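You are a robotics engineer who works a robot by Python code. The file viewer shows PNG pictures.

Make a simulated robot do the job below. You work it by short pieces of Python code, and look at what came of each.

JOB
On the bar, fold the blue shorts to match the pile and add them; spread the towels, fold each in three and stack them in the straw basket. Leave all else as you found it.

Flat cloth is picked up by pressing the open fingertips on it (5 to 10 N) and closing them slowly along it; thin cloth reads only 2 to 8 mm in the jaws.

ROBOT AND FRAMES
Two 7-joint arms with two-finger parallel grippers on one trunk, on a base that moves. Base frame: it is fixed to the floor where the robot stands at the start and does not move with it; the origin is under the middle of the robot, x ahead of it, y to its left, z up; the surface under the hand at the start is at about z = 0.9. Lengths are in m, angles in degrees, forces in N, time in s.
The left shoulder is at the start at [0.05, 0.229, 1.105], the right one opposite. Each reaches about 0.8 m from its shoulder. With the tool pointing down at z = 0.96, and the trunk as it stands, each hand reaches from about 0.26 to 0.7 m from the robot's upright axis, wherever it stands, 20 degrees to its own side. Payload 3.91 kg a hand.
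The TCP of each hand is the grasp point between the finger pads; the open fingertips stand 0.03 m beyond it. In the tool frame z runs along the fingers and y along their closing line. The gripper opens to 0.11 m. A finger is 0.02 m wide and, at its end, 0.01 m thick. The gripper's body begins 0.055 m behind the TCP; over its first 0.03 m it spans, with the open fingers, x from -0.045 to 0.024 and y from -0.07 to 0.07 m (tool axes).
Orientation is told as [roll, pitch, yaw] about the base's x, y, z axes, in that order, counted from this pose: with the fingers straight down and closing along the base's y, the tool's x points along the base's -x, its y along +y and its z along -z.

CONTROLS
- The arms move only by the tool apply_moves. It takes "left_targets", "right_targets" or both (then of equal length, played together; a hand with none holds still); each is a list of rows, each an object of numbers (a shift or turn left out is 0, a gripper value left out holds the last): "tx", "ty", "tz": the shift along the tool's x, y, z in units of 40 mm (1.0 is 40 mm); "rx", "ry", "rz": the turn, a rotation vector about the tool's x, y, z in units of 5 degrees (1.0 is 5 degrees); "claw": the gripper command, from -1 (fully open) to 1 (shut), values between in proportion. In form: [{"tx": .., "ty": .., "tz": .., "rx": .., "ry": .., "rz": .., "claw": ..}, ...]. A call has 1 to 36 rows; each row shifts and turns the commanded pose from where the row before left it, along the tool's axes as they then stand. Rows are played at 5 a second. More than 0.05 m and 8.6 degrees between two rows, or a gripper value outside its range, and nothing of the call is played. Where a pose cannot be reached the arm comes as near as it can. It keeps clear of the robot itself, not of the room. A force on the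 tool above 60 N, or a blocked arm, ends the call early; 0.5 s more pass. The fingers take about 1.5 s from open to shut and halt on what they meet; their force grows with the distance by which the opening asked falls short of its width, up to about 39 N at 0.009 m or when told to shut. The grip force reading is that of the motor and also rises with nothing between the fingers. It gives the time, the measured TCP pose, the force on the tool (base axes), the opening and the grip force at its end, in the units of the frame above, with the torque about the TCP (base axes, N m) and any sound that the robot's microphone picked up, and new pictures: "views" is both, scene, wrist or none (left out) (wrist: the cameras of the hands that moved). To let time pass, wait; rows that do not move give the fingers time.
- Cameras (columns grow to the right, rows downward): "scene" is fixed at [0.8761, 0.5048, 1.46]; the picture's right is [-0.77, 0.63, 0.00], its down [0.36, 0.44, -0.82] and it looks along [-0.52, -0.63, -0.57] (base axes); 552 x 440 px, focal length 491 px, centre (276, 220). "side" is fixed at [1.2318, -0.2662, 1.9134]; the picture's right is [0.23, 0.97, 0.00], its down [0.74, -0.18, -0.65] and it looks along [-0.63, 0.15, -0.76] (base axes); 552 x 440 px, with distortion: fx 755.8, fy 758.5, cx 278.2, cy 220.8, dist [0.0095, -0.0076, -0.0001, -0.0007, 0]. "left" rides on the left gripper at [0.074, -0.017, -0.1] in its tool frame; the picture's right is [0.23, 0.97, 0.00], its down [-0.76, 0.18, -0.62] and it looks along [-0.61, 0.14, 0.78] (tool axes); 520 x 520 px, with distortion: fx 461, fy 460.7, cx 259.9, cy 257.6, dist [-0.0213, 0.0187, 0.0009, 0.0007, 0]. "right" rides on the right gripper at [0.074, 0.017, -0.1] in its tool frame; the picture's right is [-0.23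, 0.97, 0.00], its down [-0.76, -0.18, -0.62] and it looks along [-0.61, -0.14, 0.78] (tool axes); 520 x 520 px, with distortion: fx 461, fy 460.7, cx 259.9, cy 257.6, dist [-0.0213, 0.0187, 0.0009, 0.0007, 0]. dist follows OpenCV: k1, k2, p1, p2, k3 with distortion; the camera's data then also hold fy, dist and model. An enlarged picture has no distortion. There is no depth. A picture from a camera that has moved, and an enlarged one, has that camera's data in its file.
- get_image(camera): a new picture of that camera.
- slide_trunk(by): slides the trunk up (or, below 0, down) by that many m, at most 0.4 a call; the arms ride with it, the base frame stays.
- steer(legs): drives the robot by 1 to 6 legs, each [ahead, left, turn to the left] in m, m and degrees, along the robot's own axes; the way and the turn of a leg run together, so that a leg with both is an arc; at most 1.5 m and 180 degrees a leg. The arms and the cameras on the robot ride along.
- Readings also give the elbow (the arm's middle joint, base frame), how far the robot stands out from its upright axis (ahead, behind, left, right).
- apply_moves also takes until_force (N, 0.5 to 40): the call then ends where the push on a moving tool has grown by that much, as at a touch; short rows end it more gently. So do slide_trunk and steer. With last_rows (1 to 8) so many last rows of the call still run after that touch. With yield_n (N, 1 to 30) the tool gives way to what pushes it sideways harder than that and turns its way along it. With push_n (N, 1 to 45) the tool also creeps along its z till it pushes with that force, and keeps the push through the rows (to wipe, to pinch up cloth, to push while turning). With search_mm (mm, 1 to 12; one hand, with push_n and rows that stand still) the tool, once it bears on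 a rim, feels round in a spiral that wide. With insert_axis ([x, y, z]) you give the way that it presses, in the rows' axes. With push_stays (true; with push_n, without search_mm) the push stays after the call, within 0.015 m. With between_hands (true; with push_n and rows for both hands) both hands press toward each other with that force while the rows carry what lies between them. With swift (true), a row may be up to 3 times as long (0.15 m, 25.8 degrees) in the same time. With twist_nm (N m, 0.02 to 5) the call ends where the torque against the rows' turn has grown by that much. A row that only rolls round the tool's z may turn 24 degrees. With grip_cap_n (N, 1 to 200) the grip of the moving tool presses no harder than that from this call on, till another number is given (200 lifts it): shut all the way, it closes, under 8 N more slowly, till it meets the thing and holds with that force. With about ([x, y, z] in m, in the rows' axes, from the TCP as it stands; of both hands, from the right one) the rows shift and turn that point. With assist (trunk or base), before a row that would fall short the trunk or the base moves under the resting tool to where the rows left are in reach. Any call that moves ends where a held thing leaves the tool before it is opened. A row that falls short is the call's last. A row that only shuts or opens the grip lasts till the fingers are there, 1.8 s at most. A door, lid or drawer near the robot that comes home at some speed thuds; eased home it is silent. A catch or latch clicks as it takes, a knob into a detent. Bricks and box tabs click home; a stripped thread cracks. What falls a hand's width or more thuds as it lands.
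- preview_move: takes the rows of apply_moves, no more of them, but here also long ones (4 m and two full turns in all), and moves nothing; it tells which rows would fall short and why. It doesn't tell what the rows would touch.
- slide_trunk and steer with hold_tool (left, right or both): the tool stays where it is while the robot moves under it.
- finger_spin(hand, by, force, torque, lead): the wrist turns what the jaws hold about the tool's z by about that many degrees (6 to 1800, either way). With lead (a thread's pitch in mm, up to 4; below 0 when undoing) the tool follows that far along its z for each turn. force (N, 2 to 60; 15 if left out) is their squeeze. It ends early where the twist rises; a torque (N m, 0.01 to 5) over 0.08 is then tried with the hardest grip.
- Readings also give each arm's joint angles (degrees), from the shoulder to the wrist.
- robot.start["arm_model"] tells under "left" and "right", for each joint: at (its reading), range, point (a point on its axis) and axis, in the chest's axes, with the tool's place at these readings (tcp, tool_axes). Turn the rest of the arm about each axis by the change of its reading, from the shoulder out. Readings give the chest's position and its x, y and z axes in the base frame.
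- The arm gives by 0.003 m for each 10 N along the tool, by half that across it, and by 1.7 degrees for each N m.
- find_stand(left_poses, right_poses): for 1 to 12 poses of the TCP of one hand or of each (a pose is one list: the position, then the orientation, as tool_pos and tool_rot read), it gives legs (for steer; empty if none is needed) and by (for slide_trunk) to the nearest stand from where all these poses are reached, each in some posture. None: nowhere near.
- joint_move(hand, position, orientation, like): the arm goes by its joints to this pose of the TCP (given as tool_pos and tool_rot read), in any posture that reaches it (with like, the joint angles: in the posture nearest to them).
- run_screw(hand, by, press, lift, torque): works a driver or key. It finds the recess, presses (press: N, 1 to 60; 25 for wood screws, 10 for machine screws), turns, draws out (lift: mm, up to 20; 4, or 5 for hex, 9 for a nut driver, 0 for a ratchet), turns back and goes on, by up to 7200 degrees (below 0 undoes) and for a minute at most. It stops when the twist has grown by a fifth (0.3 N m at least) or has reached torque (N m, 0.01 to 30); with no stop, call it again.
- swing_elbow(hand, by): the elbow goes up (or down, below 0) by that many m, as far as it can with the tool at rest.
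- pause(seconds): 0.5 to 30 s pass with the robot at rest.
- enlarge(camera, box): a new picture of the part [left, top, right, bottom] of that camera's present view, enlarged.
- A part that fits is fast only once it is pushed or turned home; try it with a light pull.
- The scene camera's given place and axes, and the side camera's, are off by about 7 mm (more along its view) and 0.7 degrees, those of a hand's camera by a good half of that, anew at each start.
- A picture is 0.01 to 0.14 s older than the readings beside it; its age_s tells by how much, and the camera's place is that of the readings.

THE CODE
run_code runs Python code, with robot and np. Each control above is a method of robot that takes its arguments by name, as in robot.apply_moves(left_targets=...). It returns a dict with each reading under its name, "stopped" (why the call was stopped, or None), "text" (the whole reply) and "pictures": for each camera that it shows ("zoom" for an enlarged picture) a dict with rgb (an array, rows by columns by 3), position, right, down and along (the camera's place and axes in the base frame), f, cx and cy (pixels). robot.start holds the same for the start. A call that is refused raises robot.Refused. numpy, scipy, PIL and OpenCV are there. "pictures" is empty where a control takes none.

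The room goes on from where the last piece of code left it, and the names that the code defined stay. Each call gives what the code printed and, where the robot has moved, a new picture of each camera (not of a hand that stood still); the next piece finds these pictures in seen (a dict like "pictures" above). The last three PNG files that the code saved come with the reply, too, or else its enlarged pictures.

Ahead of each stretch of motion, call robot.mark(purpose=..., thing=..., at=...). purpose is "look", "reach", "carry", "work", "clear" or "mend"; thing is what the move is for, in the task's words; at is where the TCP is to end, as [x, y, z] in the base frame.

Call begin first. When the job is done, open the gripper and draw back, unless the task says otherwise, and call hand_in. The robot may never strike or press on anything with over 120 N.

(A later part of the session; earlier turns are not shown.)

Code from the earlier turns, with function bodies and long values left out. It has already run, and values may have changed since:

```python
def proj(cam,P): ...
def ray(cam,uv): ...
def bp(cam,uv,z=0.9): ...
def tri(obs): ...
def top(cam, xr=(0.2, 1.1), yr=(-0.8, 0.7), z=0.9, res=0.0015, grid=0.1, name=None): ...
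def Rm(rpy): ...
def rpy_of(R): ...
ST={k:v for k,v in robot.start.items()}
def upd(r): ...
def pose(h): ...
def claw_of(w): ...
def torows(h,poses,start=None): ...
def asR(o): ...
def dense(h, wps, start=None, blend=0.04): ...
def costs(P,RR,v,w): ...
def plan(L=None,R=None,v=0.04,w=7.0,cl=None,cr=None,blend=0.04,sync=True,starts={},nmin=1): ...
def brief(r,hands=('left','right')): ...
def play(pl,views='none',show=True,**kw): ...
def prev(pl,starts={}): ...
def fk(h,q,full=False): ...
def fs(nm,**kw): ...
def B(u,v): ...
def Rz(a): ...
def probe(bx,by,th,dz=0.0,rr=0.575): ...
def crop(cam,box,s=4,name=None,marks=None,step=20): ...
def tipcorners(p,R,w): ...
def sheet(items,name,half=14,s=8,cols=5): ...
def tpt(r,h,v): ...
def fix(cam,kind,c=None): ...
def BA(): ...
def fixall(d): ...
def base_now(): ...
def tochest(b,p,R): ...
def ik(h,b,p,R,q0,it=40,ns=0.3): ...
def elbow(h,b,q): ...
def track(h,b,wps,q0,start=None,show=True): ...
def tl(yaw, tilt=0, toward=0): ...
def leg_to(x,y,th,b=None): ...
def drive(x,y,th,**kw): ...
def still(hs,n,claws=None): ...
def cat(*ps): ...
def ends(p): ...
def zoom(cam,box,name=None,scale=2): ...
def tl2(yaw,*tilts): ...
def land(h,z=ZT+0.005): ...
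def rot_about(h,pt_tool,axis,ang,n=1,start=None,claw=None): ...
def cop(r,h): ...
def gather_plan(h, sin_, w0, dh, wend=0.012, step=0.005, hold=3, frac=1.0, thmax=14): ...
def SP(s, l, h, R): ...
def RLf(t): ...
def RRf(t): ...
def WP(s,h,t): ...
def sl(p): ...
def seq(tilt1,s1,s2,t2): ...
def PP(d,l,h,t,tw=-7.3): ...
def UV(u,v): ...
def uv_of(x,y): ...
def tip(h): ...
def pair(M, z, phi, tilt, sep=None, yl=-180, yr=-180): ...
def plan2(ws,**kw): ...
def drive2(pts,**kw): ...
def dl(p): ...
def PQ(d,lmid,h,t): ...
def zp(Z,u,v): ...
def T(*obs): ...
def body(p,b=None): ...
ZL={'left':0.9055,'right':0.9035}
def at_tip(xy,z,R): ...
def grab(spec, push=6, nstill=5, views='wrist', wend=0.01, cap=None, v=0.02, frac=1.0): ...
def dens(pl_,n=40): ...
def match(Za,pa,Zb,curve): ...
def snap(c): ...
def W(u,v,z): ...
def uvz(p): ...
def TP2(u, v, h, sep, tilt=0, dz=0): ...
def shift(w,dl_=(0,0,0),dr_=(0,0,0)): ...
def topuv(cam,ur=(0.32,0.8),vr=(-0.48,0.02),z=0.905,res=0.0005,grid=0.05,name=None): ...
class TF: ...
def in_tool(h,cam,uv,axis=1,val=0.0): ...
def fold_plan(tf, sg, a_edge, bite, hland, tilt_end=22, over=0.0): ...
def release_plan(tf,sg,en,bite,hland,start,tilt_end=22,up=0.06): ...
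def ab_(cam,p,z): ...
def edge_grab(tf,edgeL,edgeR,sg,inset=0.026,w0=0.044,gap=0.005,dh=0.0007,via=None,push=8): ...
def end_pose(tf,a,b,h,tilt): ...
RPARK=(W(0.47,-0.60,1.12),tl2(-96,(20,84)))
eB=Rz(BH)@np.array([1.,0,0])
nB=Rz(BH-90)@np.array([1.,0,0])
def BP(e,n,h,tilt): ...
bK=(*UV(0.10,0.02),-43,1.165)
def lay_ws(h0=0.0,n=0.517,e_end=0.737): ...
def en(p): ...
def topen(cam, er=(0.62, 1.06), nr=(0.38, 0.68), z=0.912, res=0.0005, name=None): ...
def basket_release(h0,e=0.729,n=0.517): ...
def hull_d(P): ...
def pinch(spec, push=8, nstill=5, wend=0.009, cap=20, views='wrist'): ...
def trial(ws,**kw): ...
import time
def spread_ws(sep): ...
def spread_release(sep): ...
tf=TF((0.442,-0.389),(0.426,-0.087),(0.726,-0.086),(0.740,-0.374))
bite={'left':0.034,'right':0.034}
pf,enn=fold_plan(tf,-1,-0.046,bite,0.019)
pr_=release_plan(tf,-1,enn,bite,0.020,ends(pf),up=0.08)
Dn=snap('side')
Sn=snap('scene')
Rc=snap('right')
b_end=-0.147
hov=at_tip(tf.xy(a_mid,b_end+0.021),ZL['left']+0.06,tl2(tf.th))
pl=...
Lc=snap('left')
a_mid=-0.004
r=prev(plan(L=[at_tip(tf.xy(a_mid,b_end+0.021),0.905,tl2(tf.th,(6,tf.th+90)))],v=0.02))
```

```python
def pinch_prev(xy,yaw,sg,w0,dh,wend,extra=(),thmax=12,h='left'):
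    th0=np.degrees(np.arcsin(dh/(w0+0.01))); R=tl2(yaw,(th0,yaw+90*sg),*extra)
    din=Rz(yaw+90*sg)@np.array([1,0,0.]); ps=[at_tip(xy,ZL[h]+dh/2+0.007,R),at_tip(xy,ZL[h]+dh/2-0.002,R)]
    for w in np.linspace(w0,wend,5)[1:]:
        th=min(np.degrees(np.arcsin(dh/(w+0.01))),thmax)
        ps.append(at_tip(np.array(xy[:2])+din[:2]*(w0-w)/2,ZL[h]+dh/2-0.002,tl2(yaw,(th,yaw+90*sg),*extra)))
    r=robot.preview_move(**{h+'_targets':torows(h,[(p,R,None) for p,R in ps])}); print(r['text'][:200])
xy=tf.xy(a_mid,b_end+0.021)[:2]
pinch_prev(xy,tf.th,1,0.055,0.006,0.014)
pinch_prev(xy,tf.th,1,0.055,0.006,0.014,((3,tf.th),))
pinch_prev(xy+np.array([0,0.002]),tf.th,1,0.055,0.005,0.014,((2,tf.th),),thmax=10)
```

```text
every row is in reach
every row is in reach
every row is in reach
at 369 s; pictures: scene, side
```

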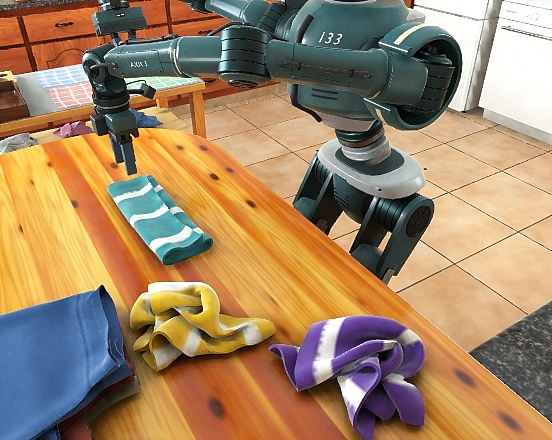

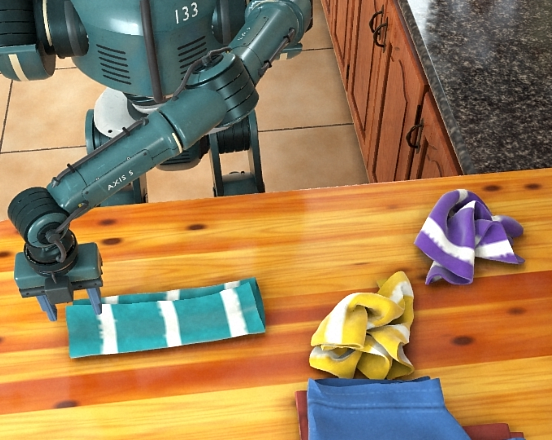

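```python
r=grab({'left':(xy,tf.th,1,0.055,0.006,(1.5,tf.th))},push=8,wend=0.014,cap=20,v=0.012)
zoom('side',(20,250,200,390),'d.png',2)
```

```text
t=374.1 stopped=None
 left p=[0.5421, -0.4084, 0.9397] r=[11.0, -1.8, -4.1] F=[-0.3, -1.1, 6.9] w=0.0198 g=4.0 j=[91, -24, -105, 39, 97, -90, 65]
 base [0.0717, -0.2216, -6.3] chest [0.0737, -0.2223, 1.1668]
  > left hand out of reach, approached as far as the arm can: row 12 (row 12: joint 2 at its end (1 is at the shoulder); short by 0.001 m and 1.0 degrees)
  > left joints allow a turn about the tool's z of: [230.0, -100.0]
  > stops so far: 2, the hardest at 105 N
at 374 s; pictures: scene, left, side, d.png
```

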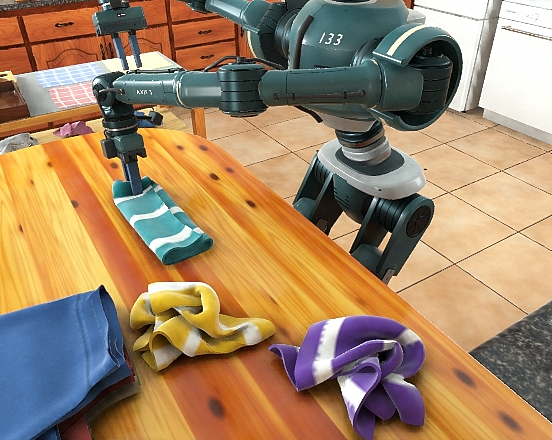

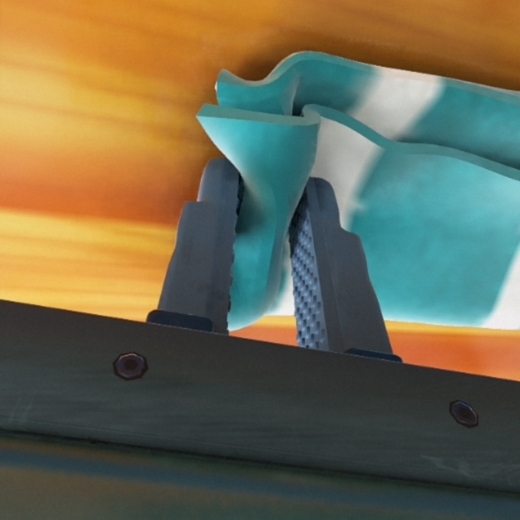

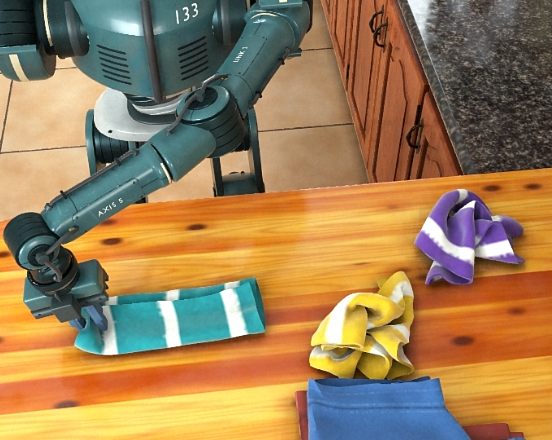

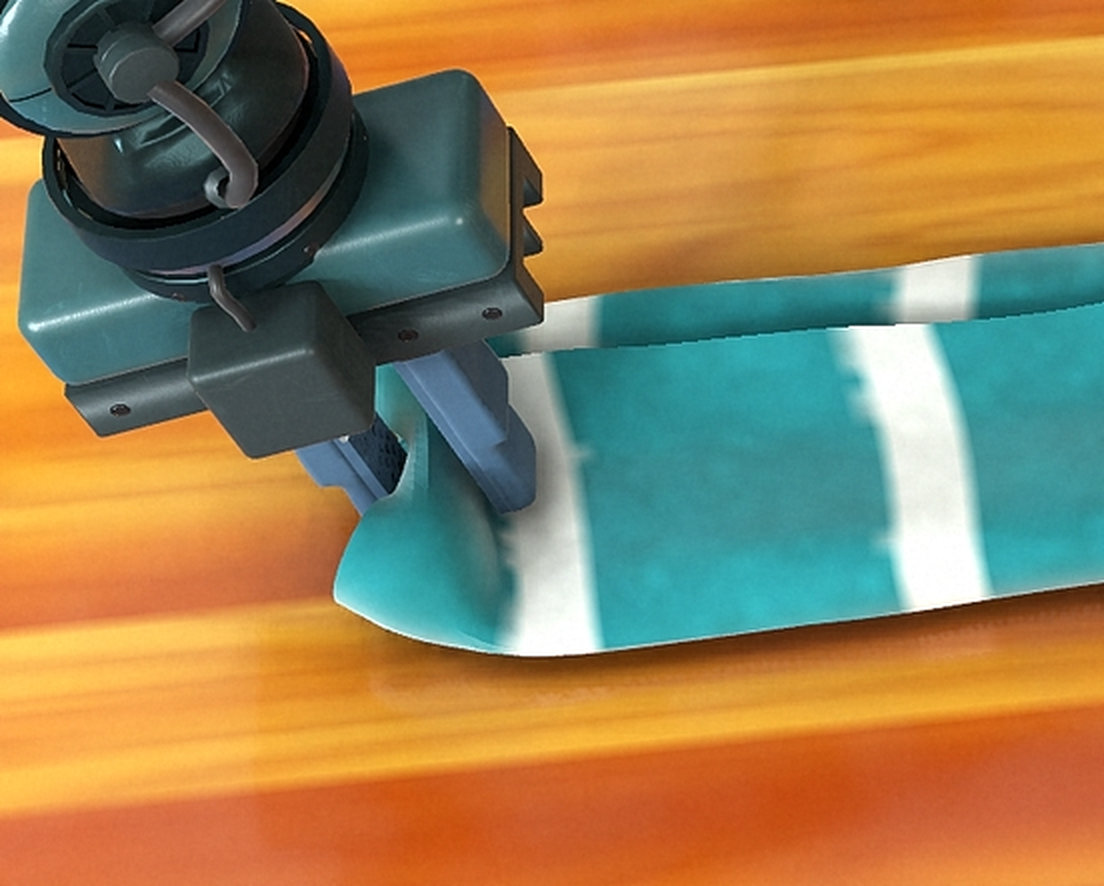

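```python
p_,R_=pose('left')
pl={'left':[(p_+tf.eb*0.003,R_,claw_of(0.014)),(p_+tf.eb*0.004,R_,1.0),(p_+tf.eb*0.004,R_,1.0),(p_+tf.eb*0.004,R_,1.0)]}
r=play(pl,views='wrist',grip_cap_n=20)
```

```text
t=375.3 stopped=None
 left p=[0.5418, -0.4053, 0.9404] r=[11.1, -2.0, -4.5] F=[-0.9, -1.4, 9.2] w=0.0112 g=18.4 j=[86, -23, -93, 40, 82, -96, 65]
 base [0.0717, -0.2215, -6.3] chest [0.0735, -0.2222, 1.167]
  > left joints allow a turn about the tool's z of: [230.0, -110.0]
  > stops so far: 2, the hardest at 105 N
at 375 s; pictures: scene, left, side
```

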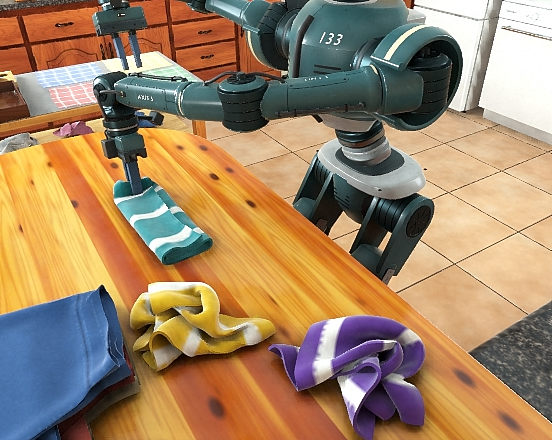

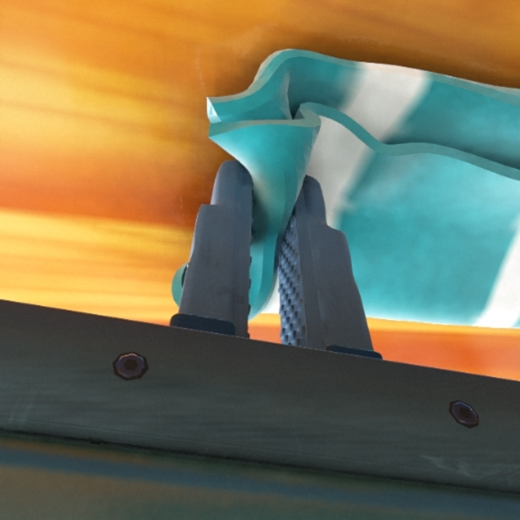

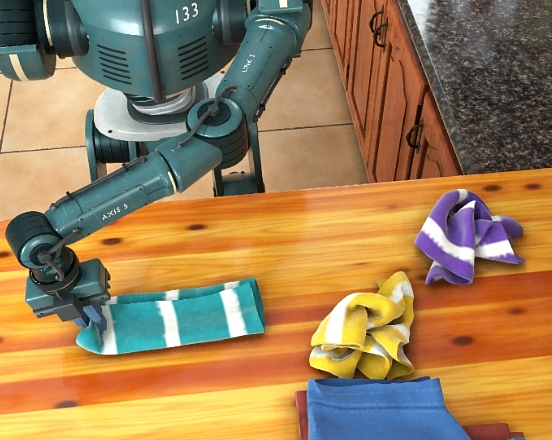

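```python
def strip_lift():
    return [at_tip(tf.xy(-0.003,-0.10),0.99,tl2(tf.th,(10,tf.th+88))),at_tip(tf.xy(-0.003,0.02),1.16,tl2(tf.th,(12,tf.th+85),(4,tf.th))),at_tip(tf.xy(-0.03,0.27),1.275,tl2(tf.th,(15,tf.th+85),(8,tf.th)))]
pl=plan(L=strip_lift(),v=0.028,cl=1,blend=0.05); r=prev(pl)
track('left',base_now(),strip_lift(),ST['left_joint angles'],start=pose('left'))
assert 'short' not in r['text']
robot.mark(purpose='carry',thing='folded teal towel',at=BP(0.729,0.53,0.03,4)[0].tolist())
r=play(pl,views='wrist')
zoom('scene',(130,0,400,300),'s.png',2); zoom('side',(230,60,450,330),'d.png',2)
```

```text
21 rows: every row is in reach
  left [ 0.544 -0.4    1.02 ] [10. -0. -4.] q [  95  -21  -90   41   90 -101   64] err 0.002 0.4 elbow [ 0.41 -0.16  1.19]
  left [ 0.55  -0.282  1.189] [12. -5. -4.] q [ 121    0  -98   63  111 -106   64] err 0.000 0.0 elbow [ 0.41 -0.05  1.32]
  left [ 0.538 -0.032  1.304] [15. -9. -4.] q [ 146   33 -113   82  116 -111   43] err 0.000 0.0 elbow [0.32 0.14 1.39]
t=380.0 stopped=None
 left p=[0.5387, -0.0297, 1.2991] r=[14.7, -8.9, -4.1] F=[-0.1, -0.8, -0.3] w=0.0096 g=18.0 j=[148, 33, -117, 84, 118, -109, 43]
 base [0.0717, -0.2216, -6.3] chest [0.0741, -0.2224, 1.1672]
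  > left joints allow a turn about the tool's z of: [210.0, -140.0]
  > stops so far: 2, the hardest at 105 N
at 381 s; pictures: scene, left, side, s.png, d.png
```

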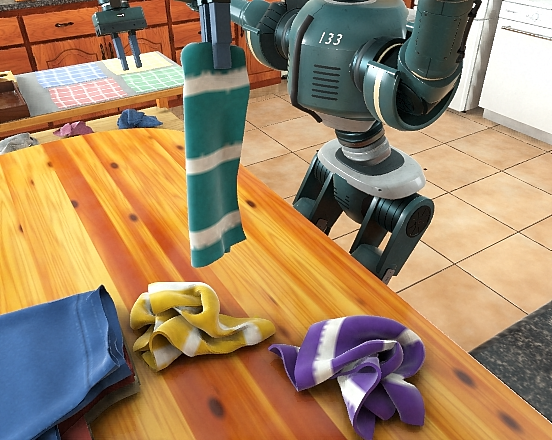

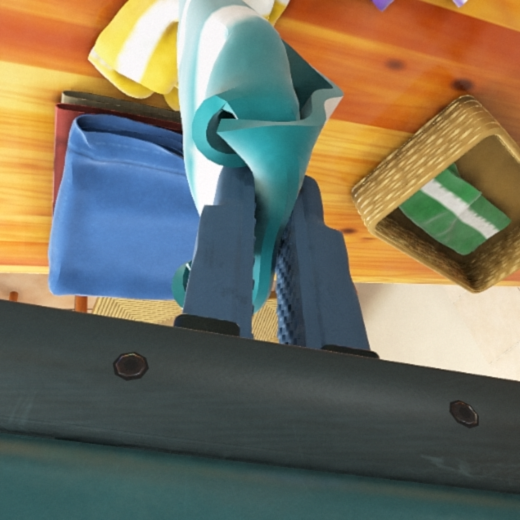

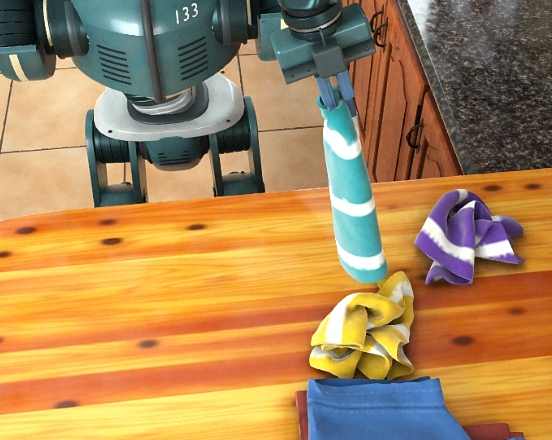

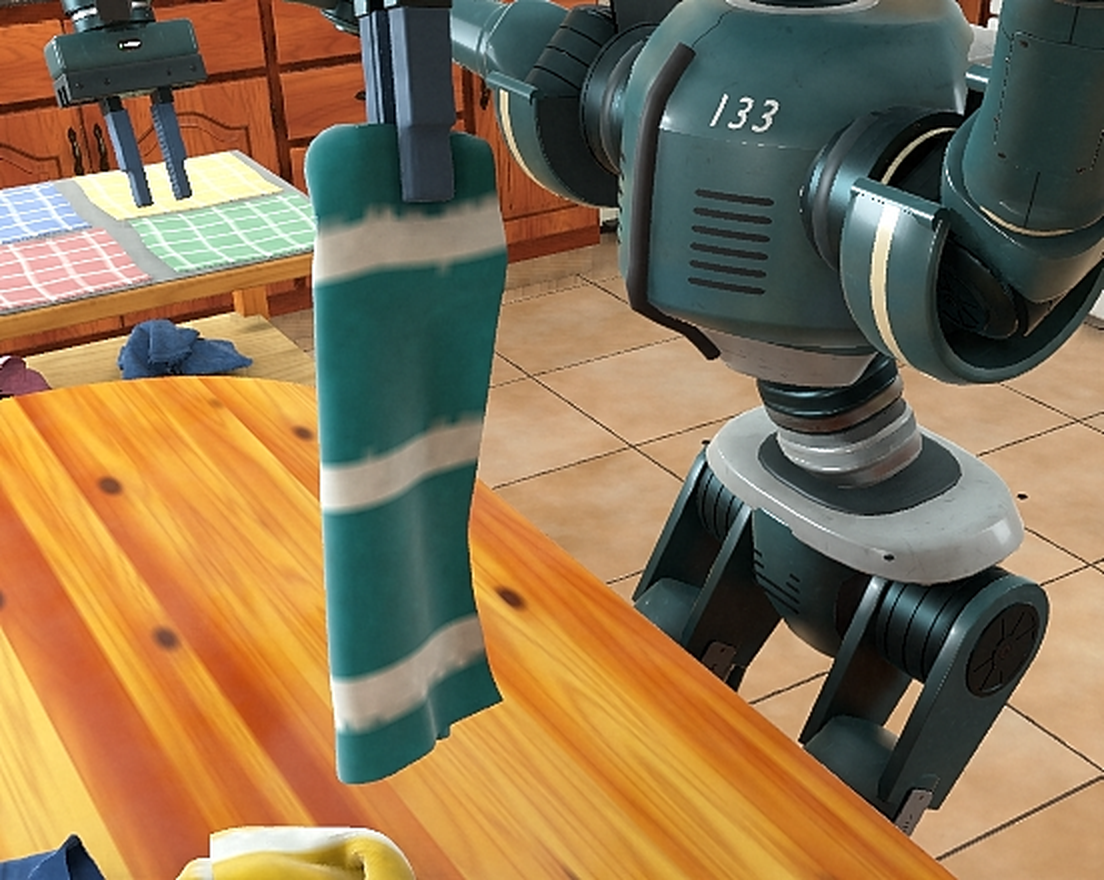

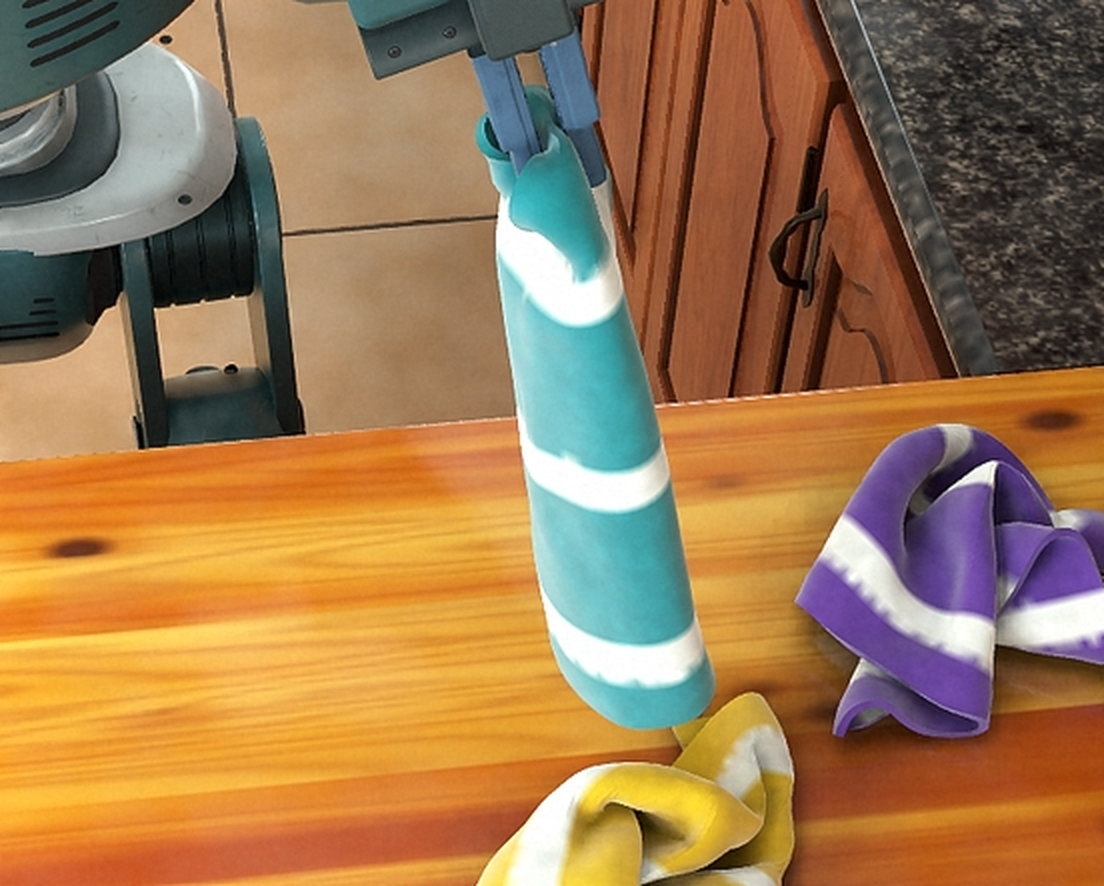

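```python
Zs0=zoom('scene',(130,0,400,300),'s.png',2); Zd0=zoom('side',(230,60,450,330),'d.png',2)
tp=tip('left'); print(tp, tf.ab(tp))
```

```text
[ 0.54372219 -0.02242772  1.27043135] [-0.03004236  0.271791  ]
at 383 s; pictures: s.png, d.png
```

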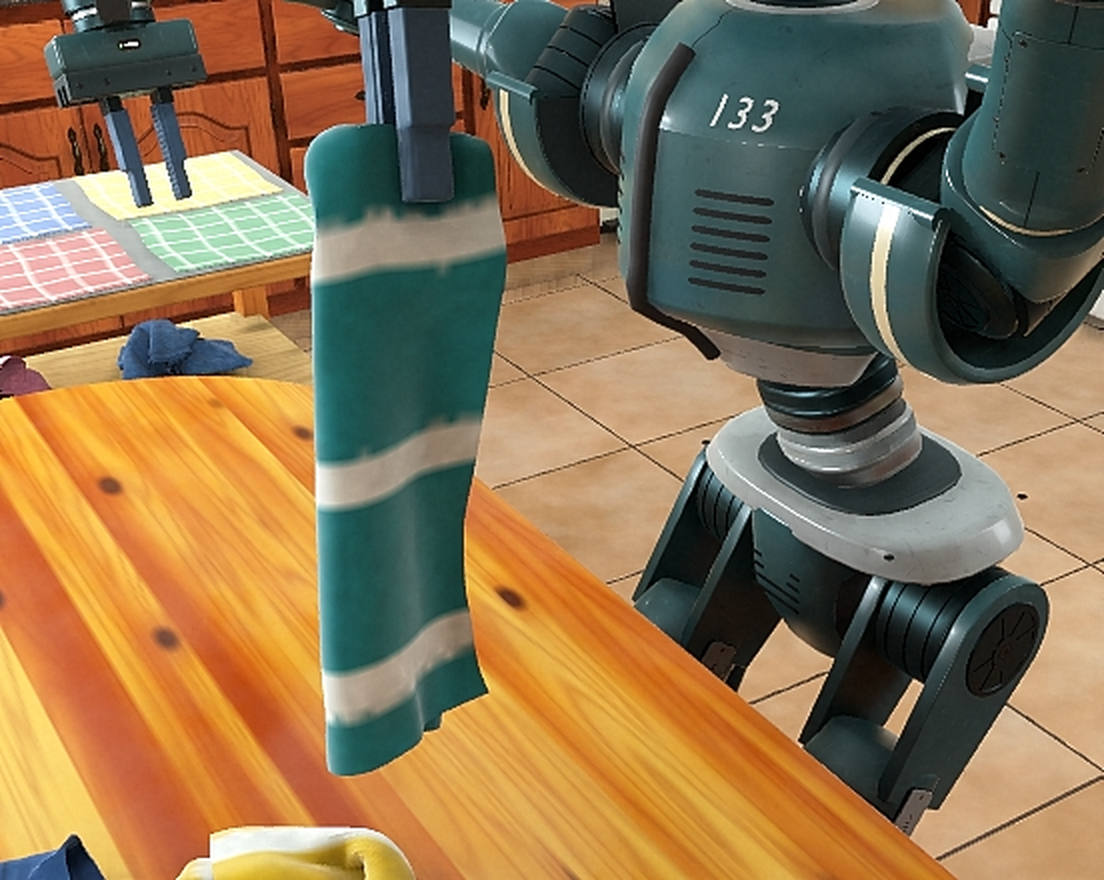

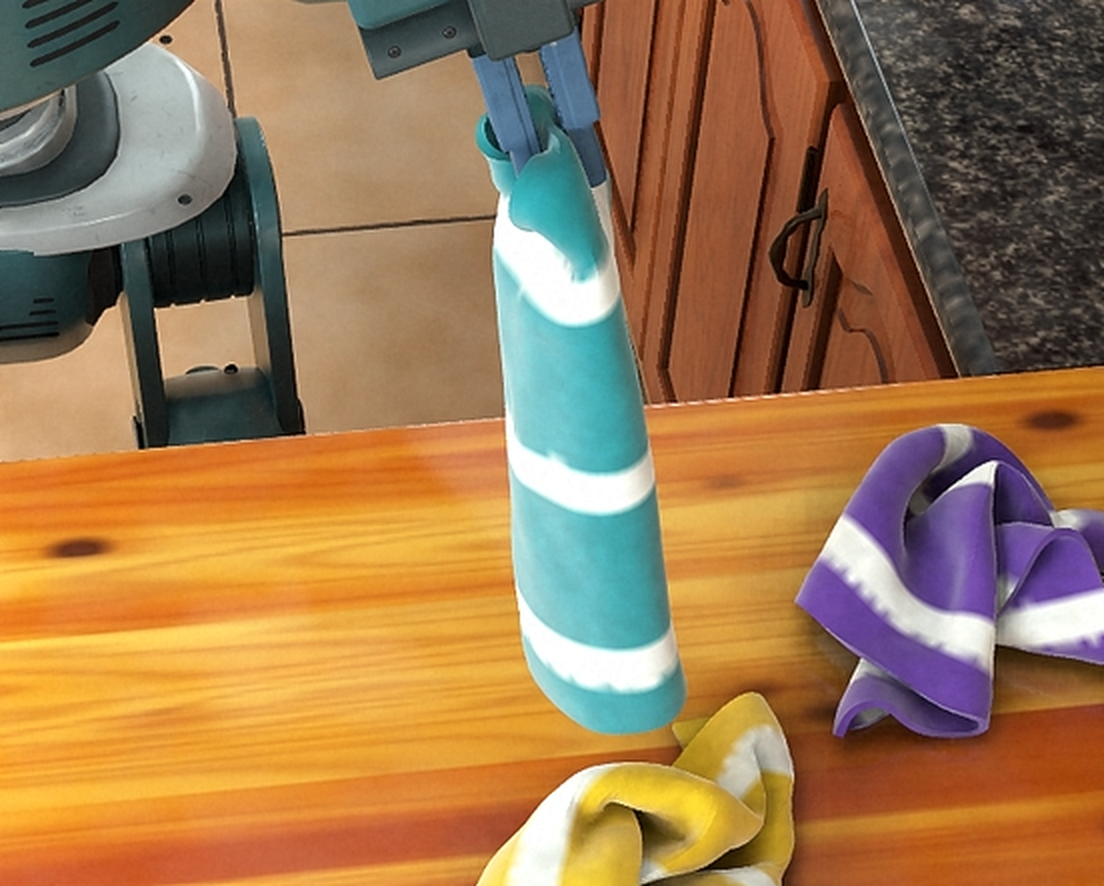

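```python
def rel(p): return np.round(np.r_[tf.ab(p)-tf.ab(tp),p[2]-tp[2]],3)
for nm,s_,d_ in [('far bottom',(330,770),(635,733)),('far st3',(326,722),(625,690)),('far st2',(318,508),(605,513)),('far st1',(313,283),(580,325))]:
    p,e=T(zp(Zs0,*s_),zp(Zd0,*d_)); print(nm,rel(p),e)
for nm,s_,dz in [('near bottom corner',(487,692),-0.255),('near bottom corner',(487,692),-0.265),('near st2',(473,455),-0.125),('near st1',(506,248),-0.02)]:
    print(nm,rel(bp(*zp(Zs0,*s_),tp[2]+dz)))
```

```text
far bottom [ 0.088  0.03  -0.253] 0.2
far st3 [ 0.084  0.025 -0.228] 1.0
far st2 [ 0.069  0.012 -0.123] 0.0
far st1 [ 0.053 -0.002 -0.027] 1.1
near bottom corner [-0.008  0.019 -0.255]
near bottom corner [-0.015  0.007 -0.265]
near st2 [-0.016  0.006 -0.125]
near st1 [-0.026  0.027 -0.02 ]
at 383 s; pictures: none, as the robot has not moved
```

```python
r=drive(*bK[:3])
print(tip('left'))
h0=0.013; n1=0.535; n2=0.540
sw=[at_tip((0.80,0.17),1.27,tl2(-35,(50,52))),BP(0.86,n1,0.35+h0*0.5,68),BP(0.95,n1,0.325+h0,70)]
pl=plan(L=sw,v=0.03,w=7,cl=1,blend=0.05); r=prev(pl)
track('left',base_now(),sw+lay_ws(h0,n1)[1:],ST['left_joint angles'],start=pose('left'))
```

```text
leg [-0.0703, 0.226, -36.7] took 5.8
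t=385.8 stopped=None
 left p=[0.5898, -0.1133, 1.298] r=[14.8, -8.9, -39.8] F=[-0.6, -0.5, -0.2] w=0.0086 g=17.4 j=[148, 33, -117, 83, 118, -109, 43]
 right p=[0.1156, -0.5306, 1.1197] r=[-0.1, 20.1, -132.1] F=[0.2, -0.3, 0.0] w=0.0218 g=0.0 j=[133, 82, -113, 102, -61, 100, -65]
 base [0.0999, 0.0096, -42.5] chest [0.101, 0.0055, 1.167]
  > stops so far: 2, the hardest at 105 N
 stands out [0.48, 0.3, 0.46, 0.59]
[ 0.59815294 -0.11028474  1.26934452]
26 rows: every row is in reach
  left [0.786 0.152 1.289] [ 50.  -2. -36.] q [ 157   56 -142   83   68 -113    4] err 0.000 0.0 elbow [0.52 0.27 1.33]
  left [0.879 0.453 1.276] [ 68.  -0. -30.] q [ 137   83 -105   58   14  -87  -33] err 0.000 0.0 elbow [0.53 0.34 1.2 ]
  left [0.924 0.531 1.256] [ 70.   0. -30.] q [ 125   68 -101   14   21  -57  -38] err 0.000 0.0 elbow [0.56 0.28 1.24]
  left [0.932 0.544 1.217] [ 69.  -0. -30.] q [ 118   70 -101   11   25  -52  -35] err 0.004 0.3 elbow [0.57 0.28 1.22]
  left [0.927 0.536 1.179] [ 65.  -0. -30.] q [114  75 -98  20  27 -58 -33] err 0.000 0.0 elbow [0.56 0.3  1.21]
  left [0.907 0.5   1.129] [ 52.  -0. -30.] q [111  82 -95  37  35 -72 -32] err 0.000 0.0 elbow [0.54 0.33 1.19]
  left [0.871 0.439 1.047] [ 28.   0. -30.] q [103  86 -92  45  59 -84 -30] err 0.000 0.0 elbow [0.53 0.34 1.18]
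  left [0.843 0.39  0.995] [ 12.   0. -30.] q [ 96  88 -93  49  77 -87 -27] err 0.000 0.0 elbow [0.52 0.35 1.17]
  left [0.833 0.372 0.973] [  6.   0. -30.] q [ 93  88 -95  49  86 -86 -26] err 0.000 0.0 elbow [0.52 0.35 1.17]
at 386 s; pictures: scene, right, left, side
```

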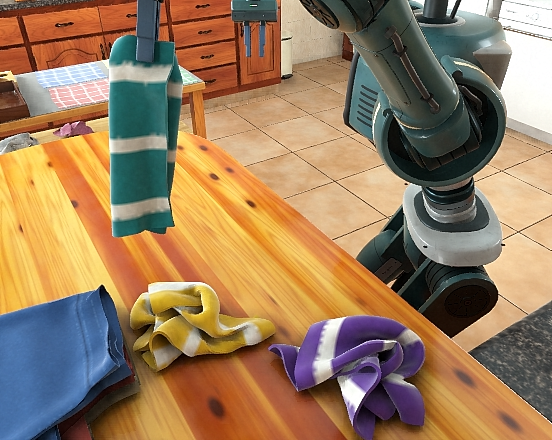

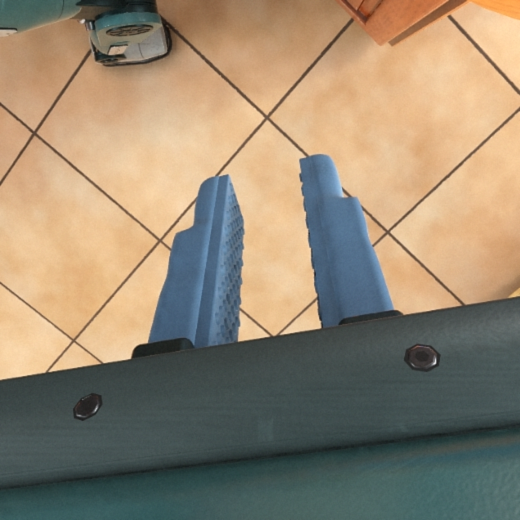

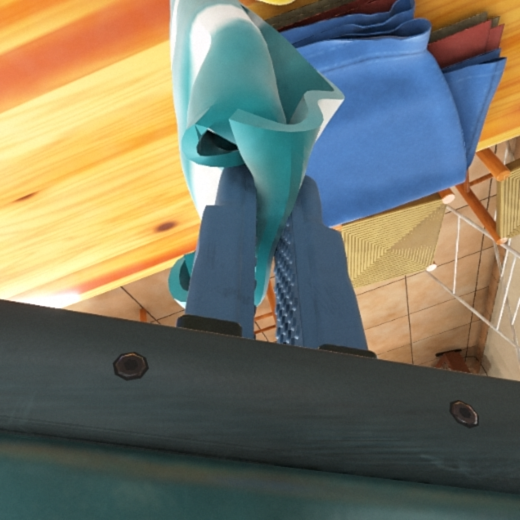

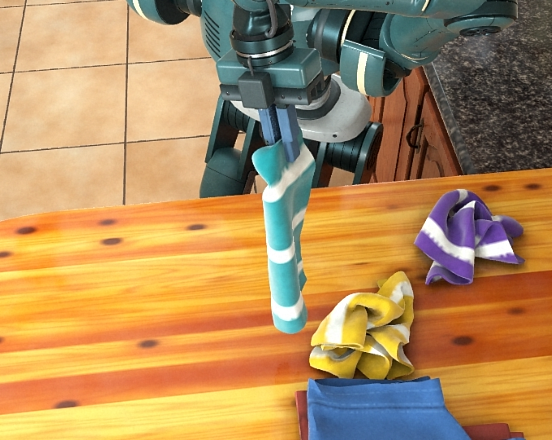

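```python
zoom('scene',(60,10,240,250),'s.png',2)
assert 'short' not in r['text']
r=play(pl,views='wrist')
```

```text
t=392.5 stopped=None
 left p=[0.9237, 0.5316, 1.257] r=[69.9, 0.1, -30.1] F=[-0.2, -0.9, 0.5] w=0.0080 g=17.7 j=[128, 68, -113, 13, 30, -56, -37]
 base [0.1, 0.0099, -42.5] chest [0.1011, 0.0062, 1.1678]
  > left joints allow a turn about the tool's z of: [130.0, -210.0]
  > stops so far: 2, the hardest at 105 N
at 393 s; pictures: scene, left, side, s.png
```

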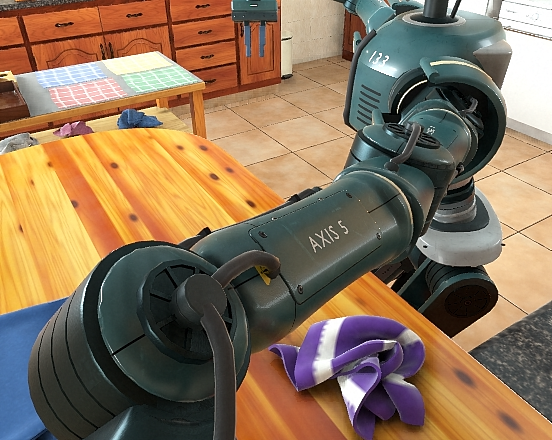

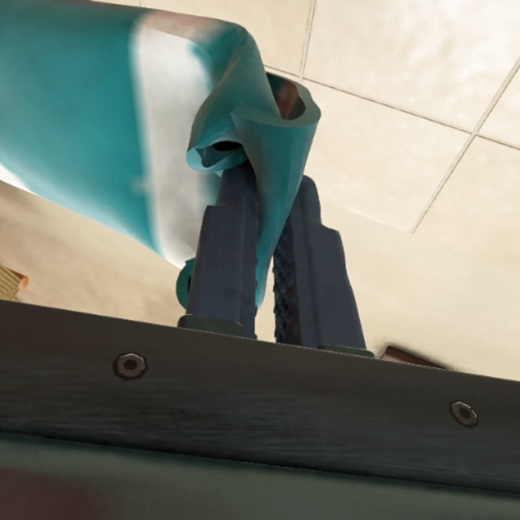

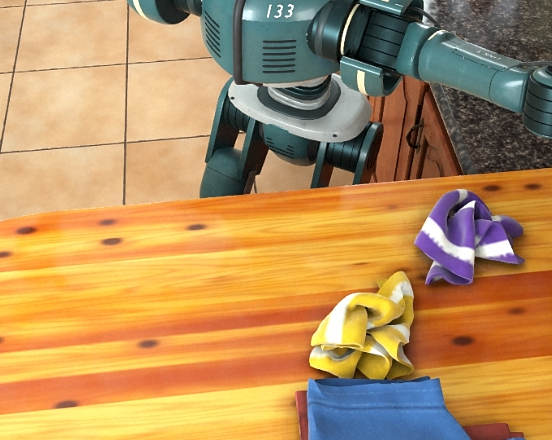

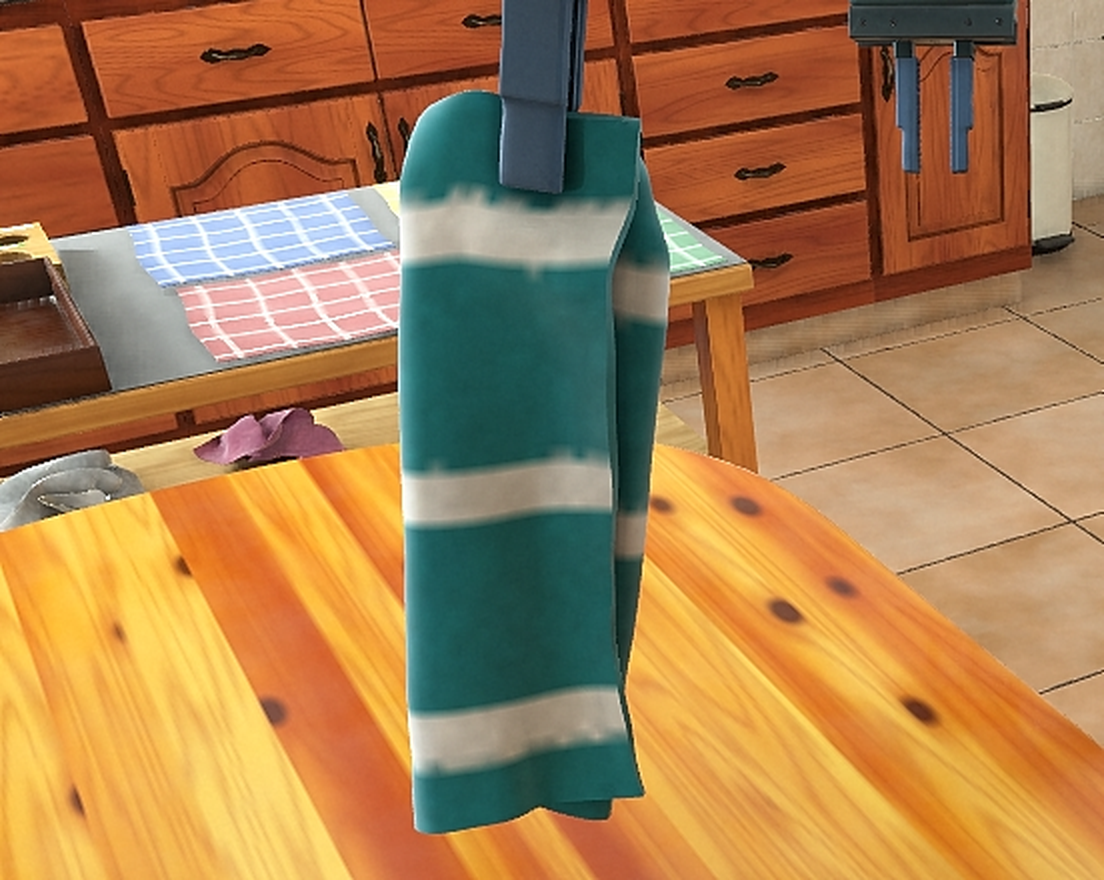

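```python
def en(p): return np.round([np.dot(p,eB),np.dot(p,nB),p[2]],4)
tp=tip('left'); print(en(tp))
def far_edge(cm,col):
    im=cm['rgb'].astype(int); m=(im[:,col,1]-im[:,col,0])>25
    rows=np.where(m[:260])[0]; return rows.max() if len(rows) else None
for i in range(8):
    cm=snap('left'); o=[]
    for col in (15,120):
        v=far_edge(cm,col); d=ray(cm,(col,v)); t=(np.dot(tp,eB)+0.0-np.dot(cm['position'],eB))/np.dot(d,eB); o.append(en(cm['position']+t*d))
    print(o); time.sleep(0.15)
```

```text
[0.9504 0.5342 1.2467]
[array([0.9504, 0.5677, 1.143 ]), array([0.9504, 0.5751, 1.1925])]
[array([0.9504, 0.5711, 1.1427]), array([0.9504, 0.5764, 1.1926])]
[array([0.9504, 0.5696, 1.1429]), array([0.9504, 0.5754, 1.1926])]
[array([0.9504, 0.5681, 1.143 ]), array([0.9504, 0.5754, 1.1926])]
[array([0.9504, 0.5696, 1.1429]), array([0.9504, 0.5759, 1.1926])]
[array([0.9504, 0.5706, 1.1428]), array([0.9504, 0.5759, 1.1926])]
[array([0.9504, 0.5706, 1.1428]), array([0.9504, 0.5759, 1.1926])]
[array([0.9504, 0.5701, 1.1428]), array([0.9504, 0.5759, 1.1926])]
at 396 s; pictures: none, as the robot has not moved
```

```python
def lay2(h0,n1,n2,e_end=0.737):
    ns=np.r_[n1,n1,n1,np.linspace(n1,n2,5)[1:]]
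    return [lay_ws(h0,n_,e_end)[i] for i,n_ in enumerate(ns)][1:]
pl=plan(L=lay2(h0,n1,n2),v=0.018,w=5,cl=1,blend=0.02); r=prev(pl); assert 'short' not in r['text']
r=play(pl,views='wrist')
Lc=snap('left'); topen(Lc,z=0.93,name='t.png')
```

```text
22 rows: every row is in reach
t=401.9 stopped=None
 left p=[0.839, 0.3697, 0.9731] r=[6.4, 0.1, -29.6] F=[0.1, 0.2, 0.7] w=0.0070 g=17.2 j=[34, 84, -23, 47, 73, -92, -28]
 base [0.1, 0.0099, -42.5] chest [0.1013, 0.0064, 1.1671]
  > left joints allow a turn about the tool's z of: [140.0, -200.0]
  > stops so far: 2, the hardest at 105 N
at 402 s; pictures: scene, left, side, t.png
```

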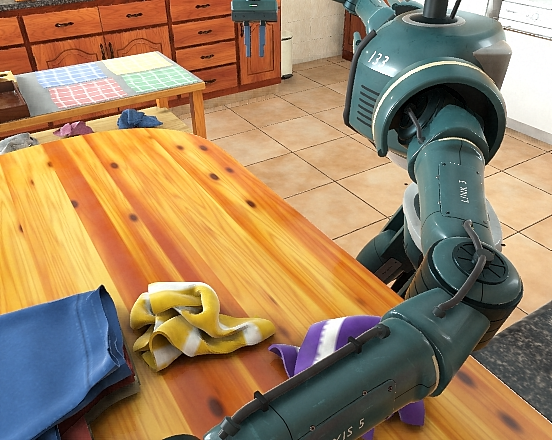

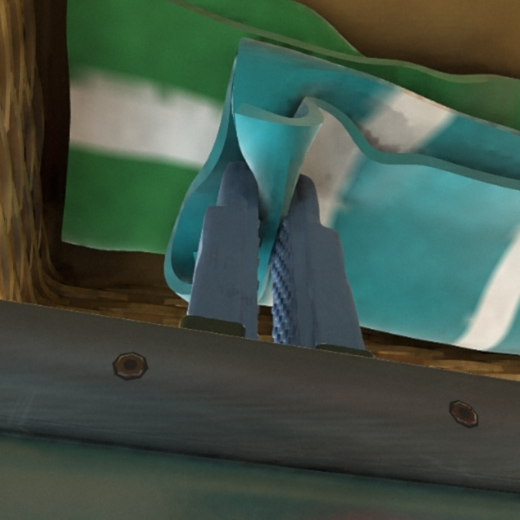

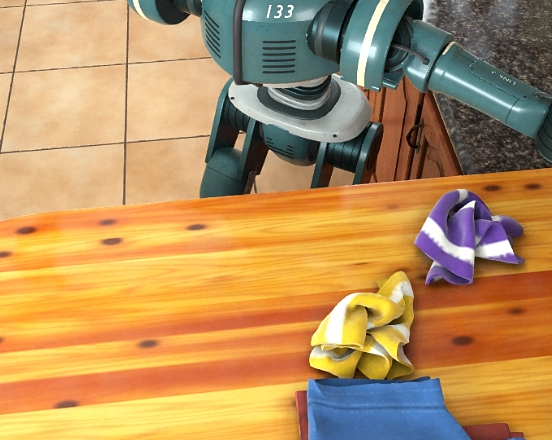

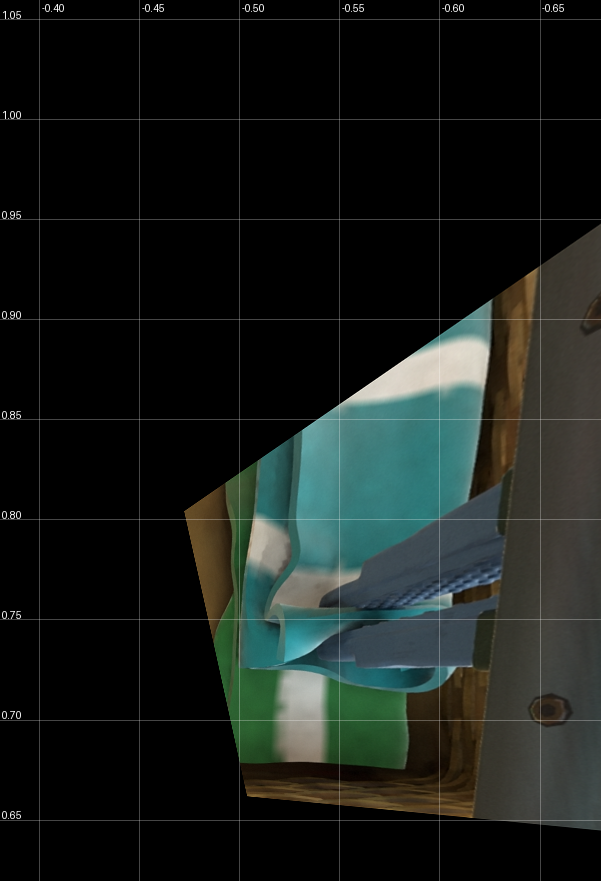

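```python
p1,p2=basket_release(h0,0.726,0.548)
r=prev(cat(p1,p2)); assert 'short' not in r['text']
r=play(p1,views='wrist'); Lc=snap('left'); crop(Lc,(0,0,520,400),2,'l.png')
```

```text
17 rows: every row is in reach
t=402.9 stopped=None
 left p=[0.8358, 0.3533, 0.9677] r=[4.1, 0.0, -30.5] F=[0.2, 0.6, 1.9] w=0.0070 g=17.3 j=[33, 83, -23, 48, 75, -92, -27]
 base [0.1, 0.0099, -42.5] chest [0.1009, 0.0064, 1.1671]
  > left joints allow a turn about the tool's z of: [140.0, -200.0]
  > stops so far: 2, the hardest at 105 N
at 403 s; pictures: scene, left, side, l.png
```

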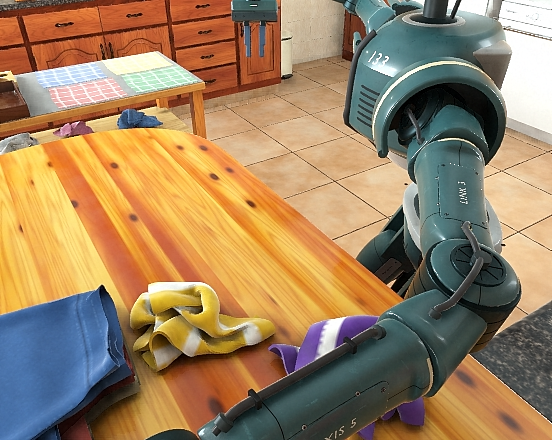

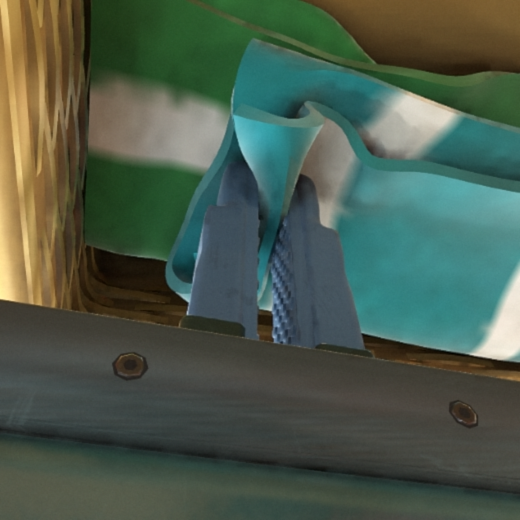

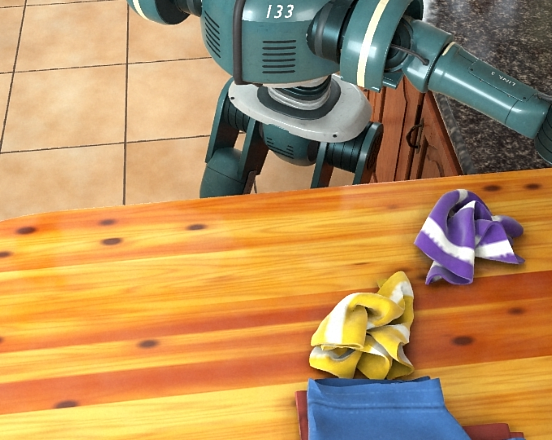

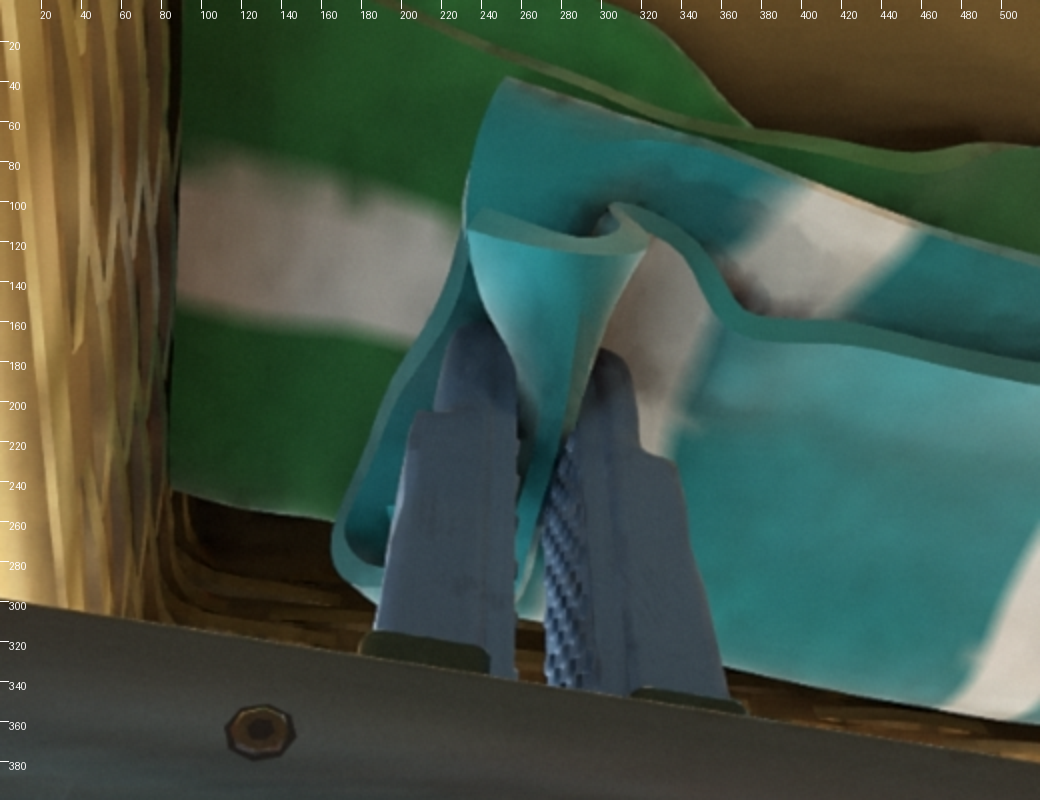

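```python
robot.mark(purpose='clear',thing='teal towel',at=p2['left'][-1][0].tolist())
r=play(p2,views='wrist'); Lc=snap('left'); topen(Lc,z=0.93,name='t.png'); crop(Lc,(0,0,520,400),2,'l.png')
```

```text
t=406.1 stopped=None
 left p=[0.7976, 0.3825, 1.154] r=[21.7, -0.2, -29.6] F=[-0.3, -0.7, 0.4] w=0.0262 g=0.1 j=[43, 97, -18, 68, 63, -108, -22]
 base [0.1, 0.0099, -42.5] chest [0.1013, 0.0064, 1.1676]
  > left joints allow a turn about the tool's z of: [150.0, -190.0]
  > stops so far: 2, the hardest at 105 N
at 406 s; pictures: scene, left, side, t.png, l.png
```

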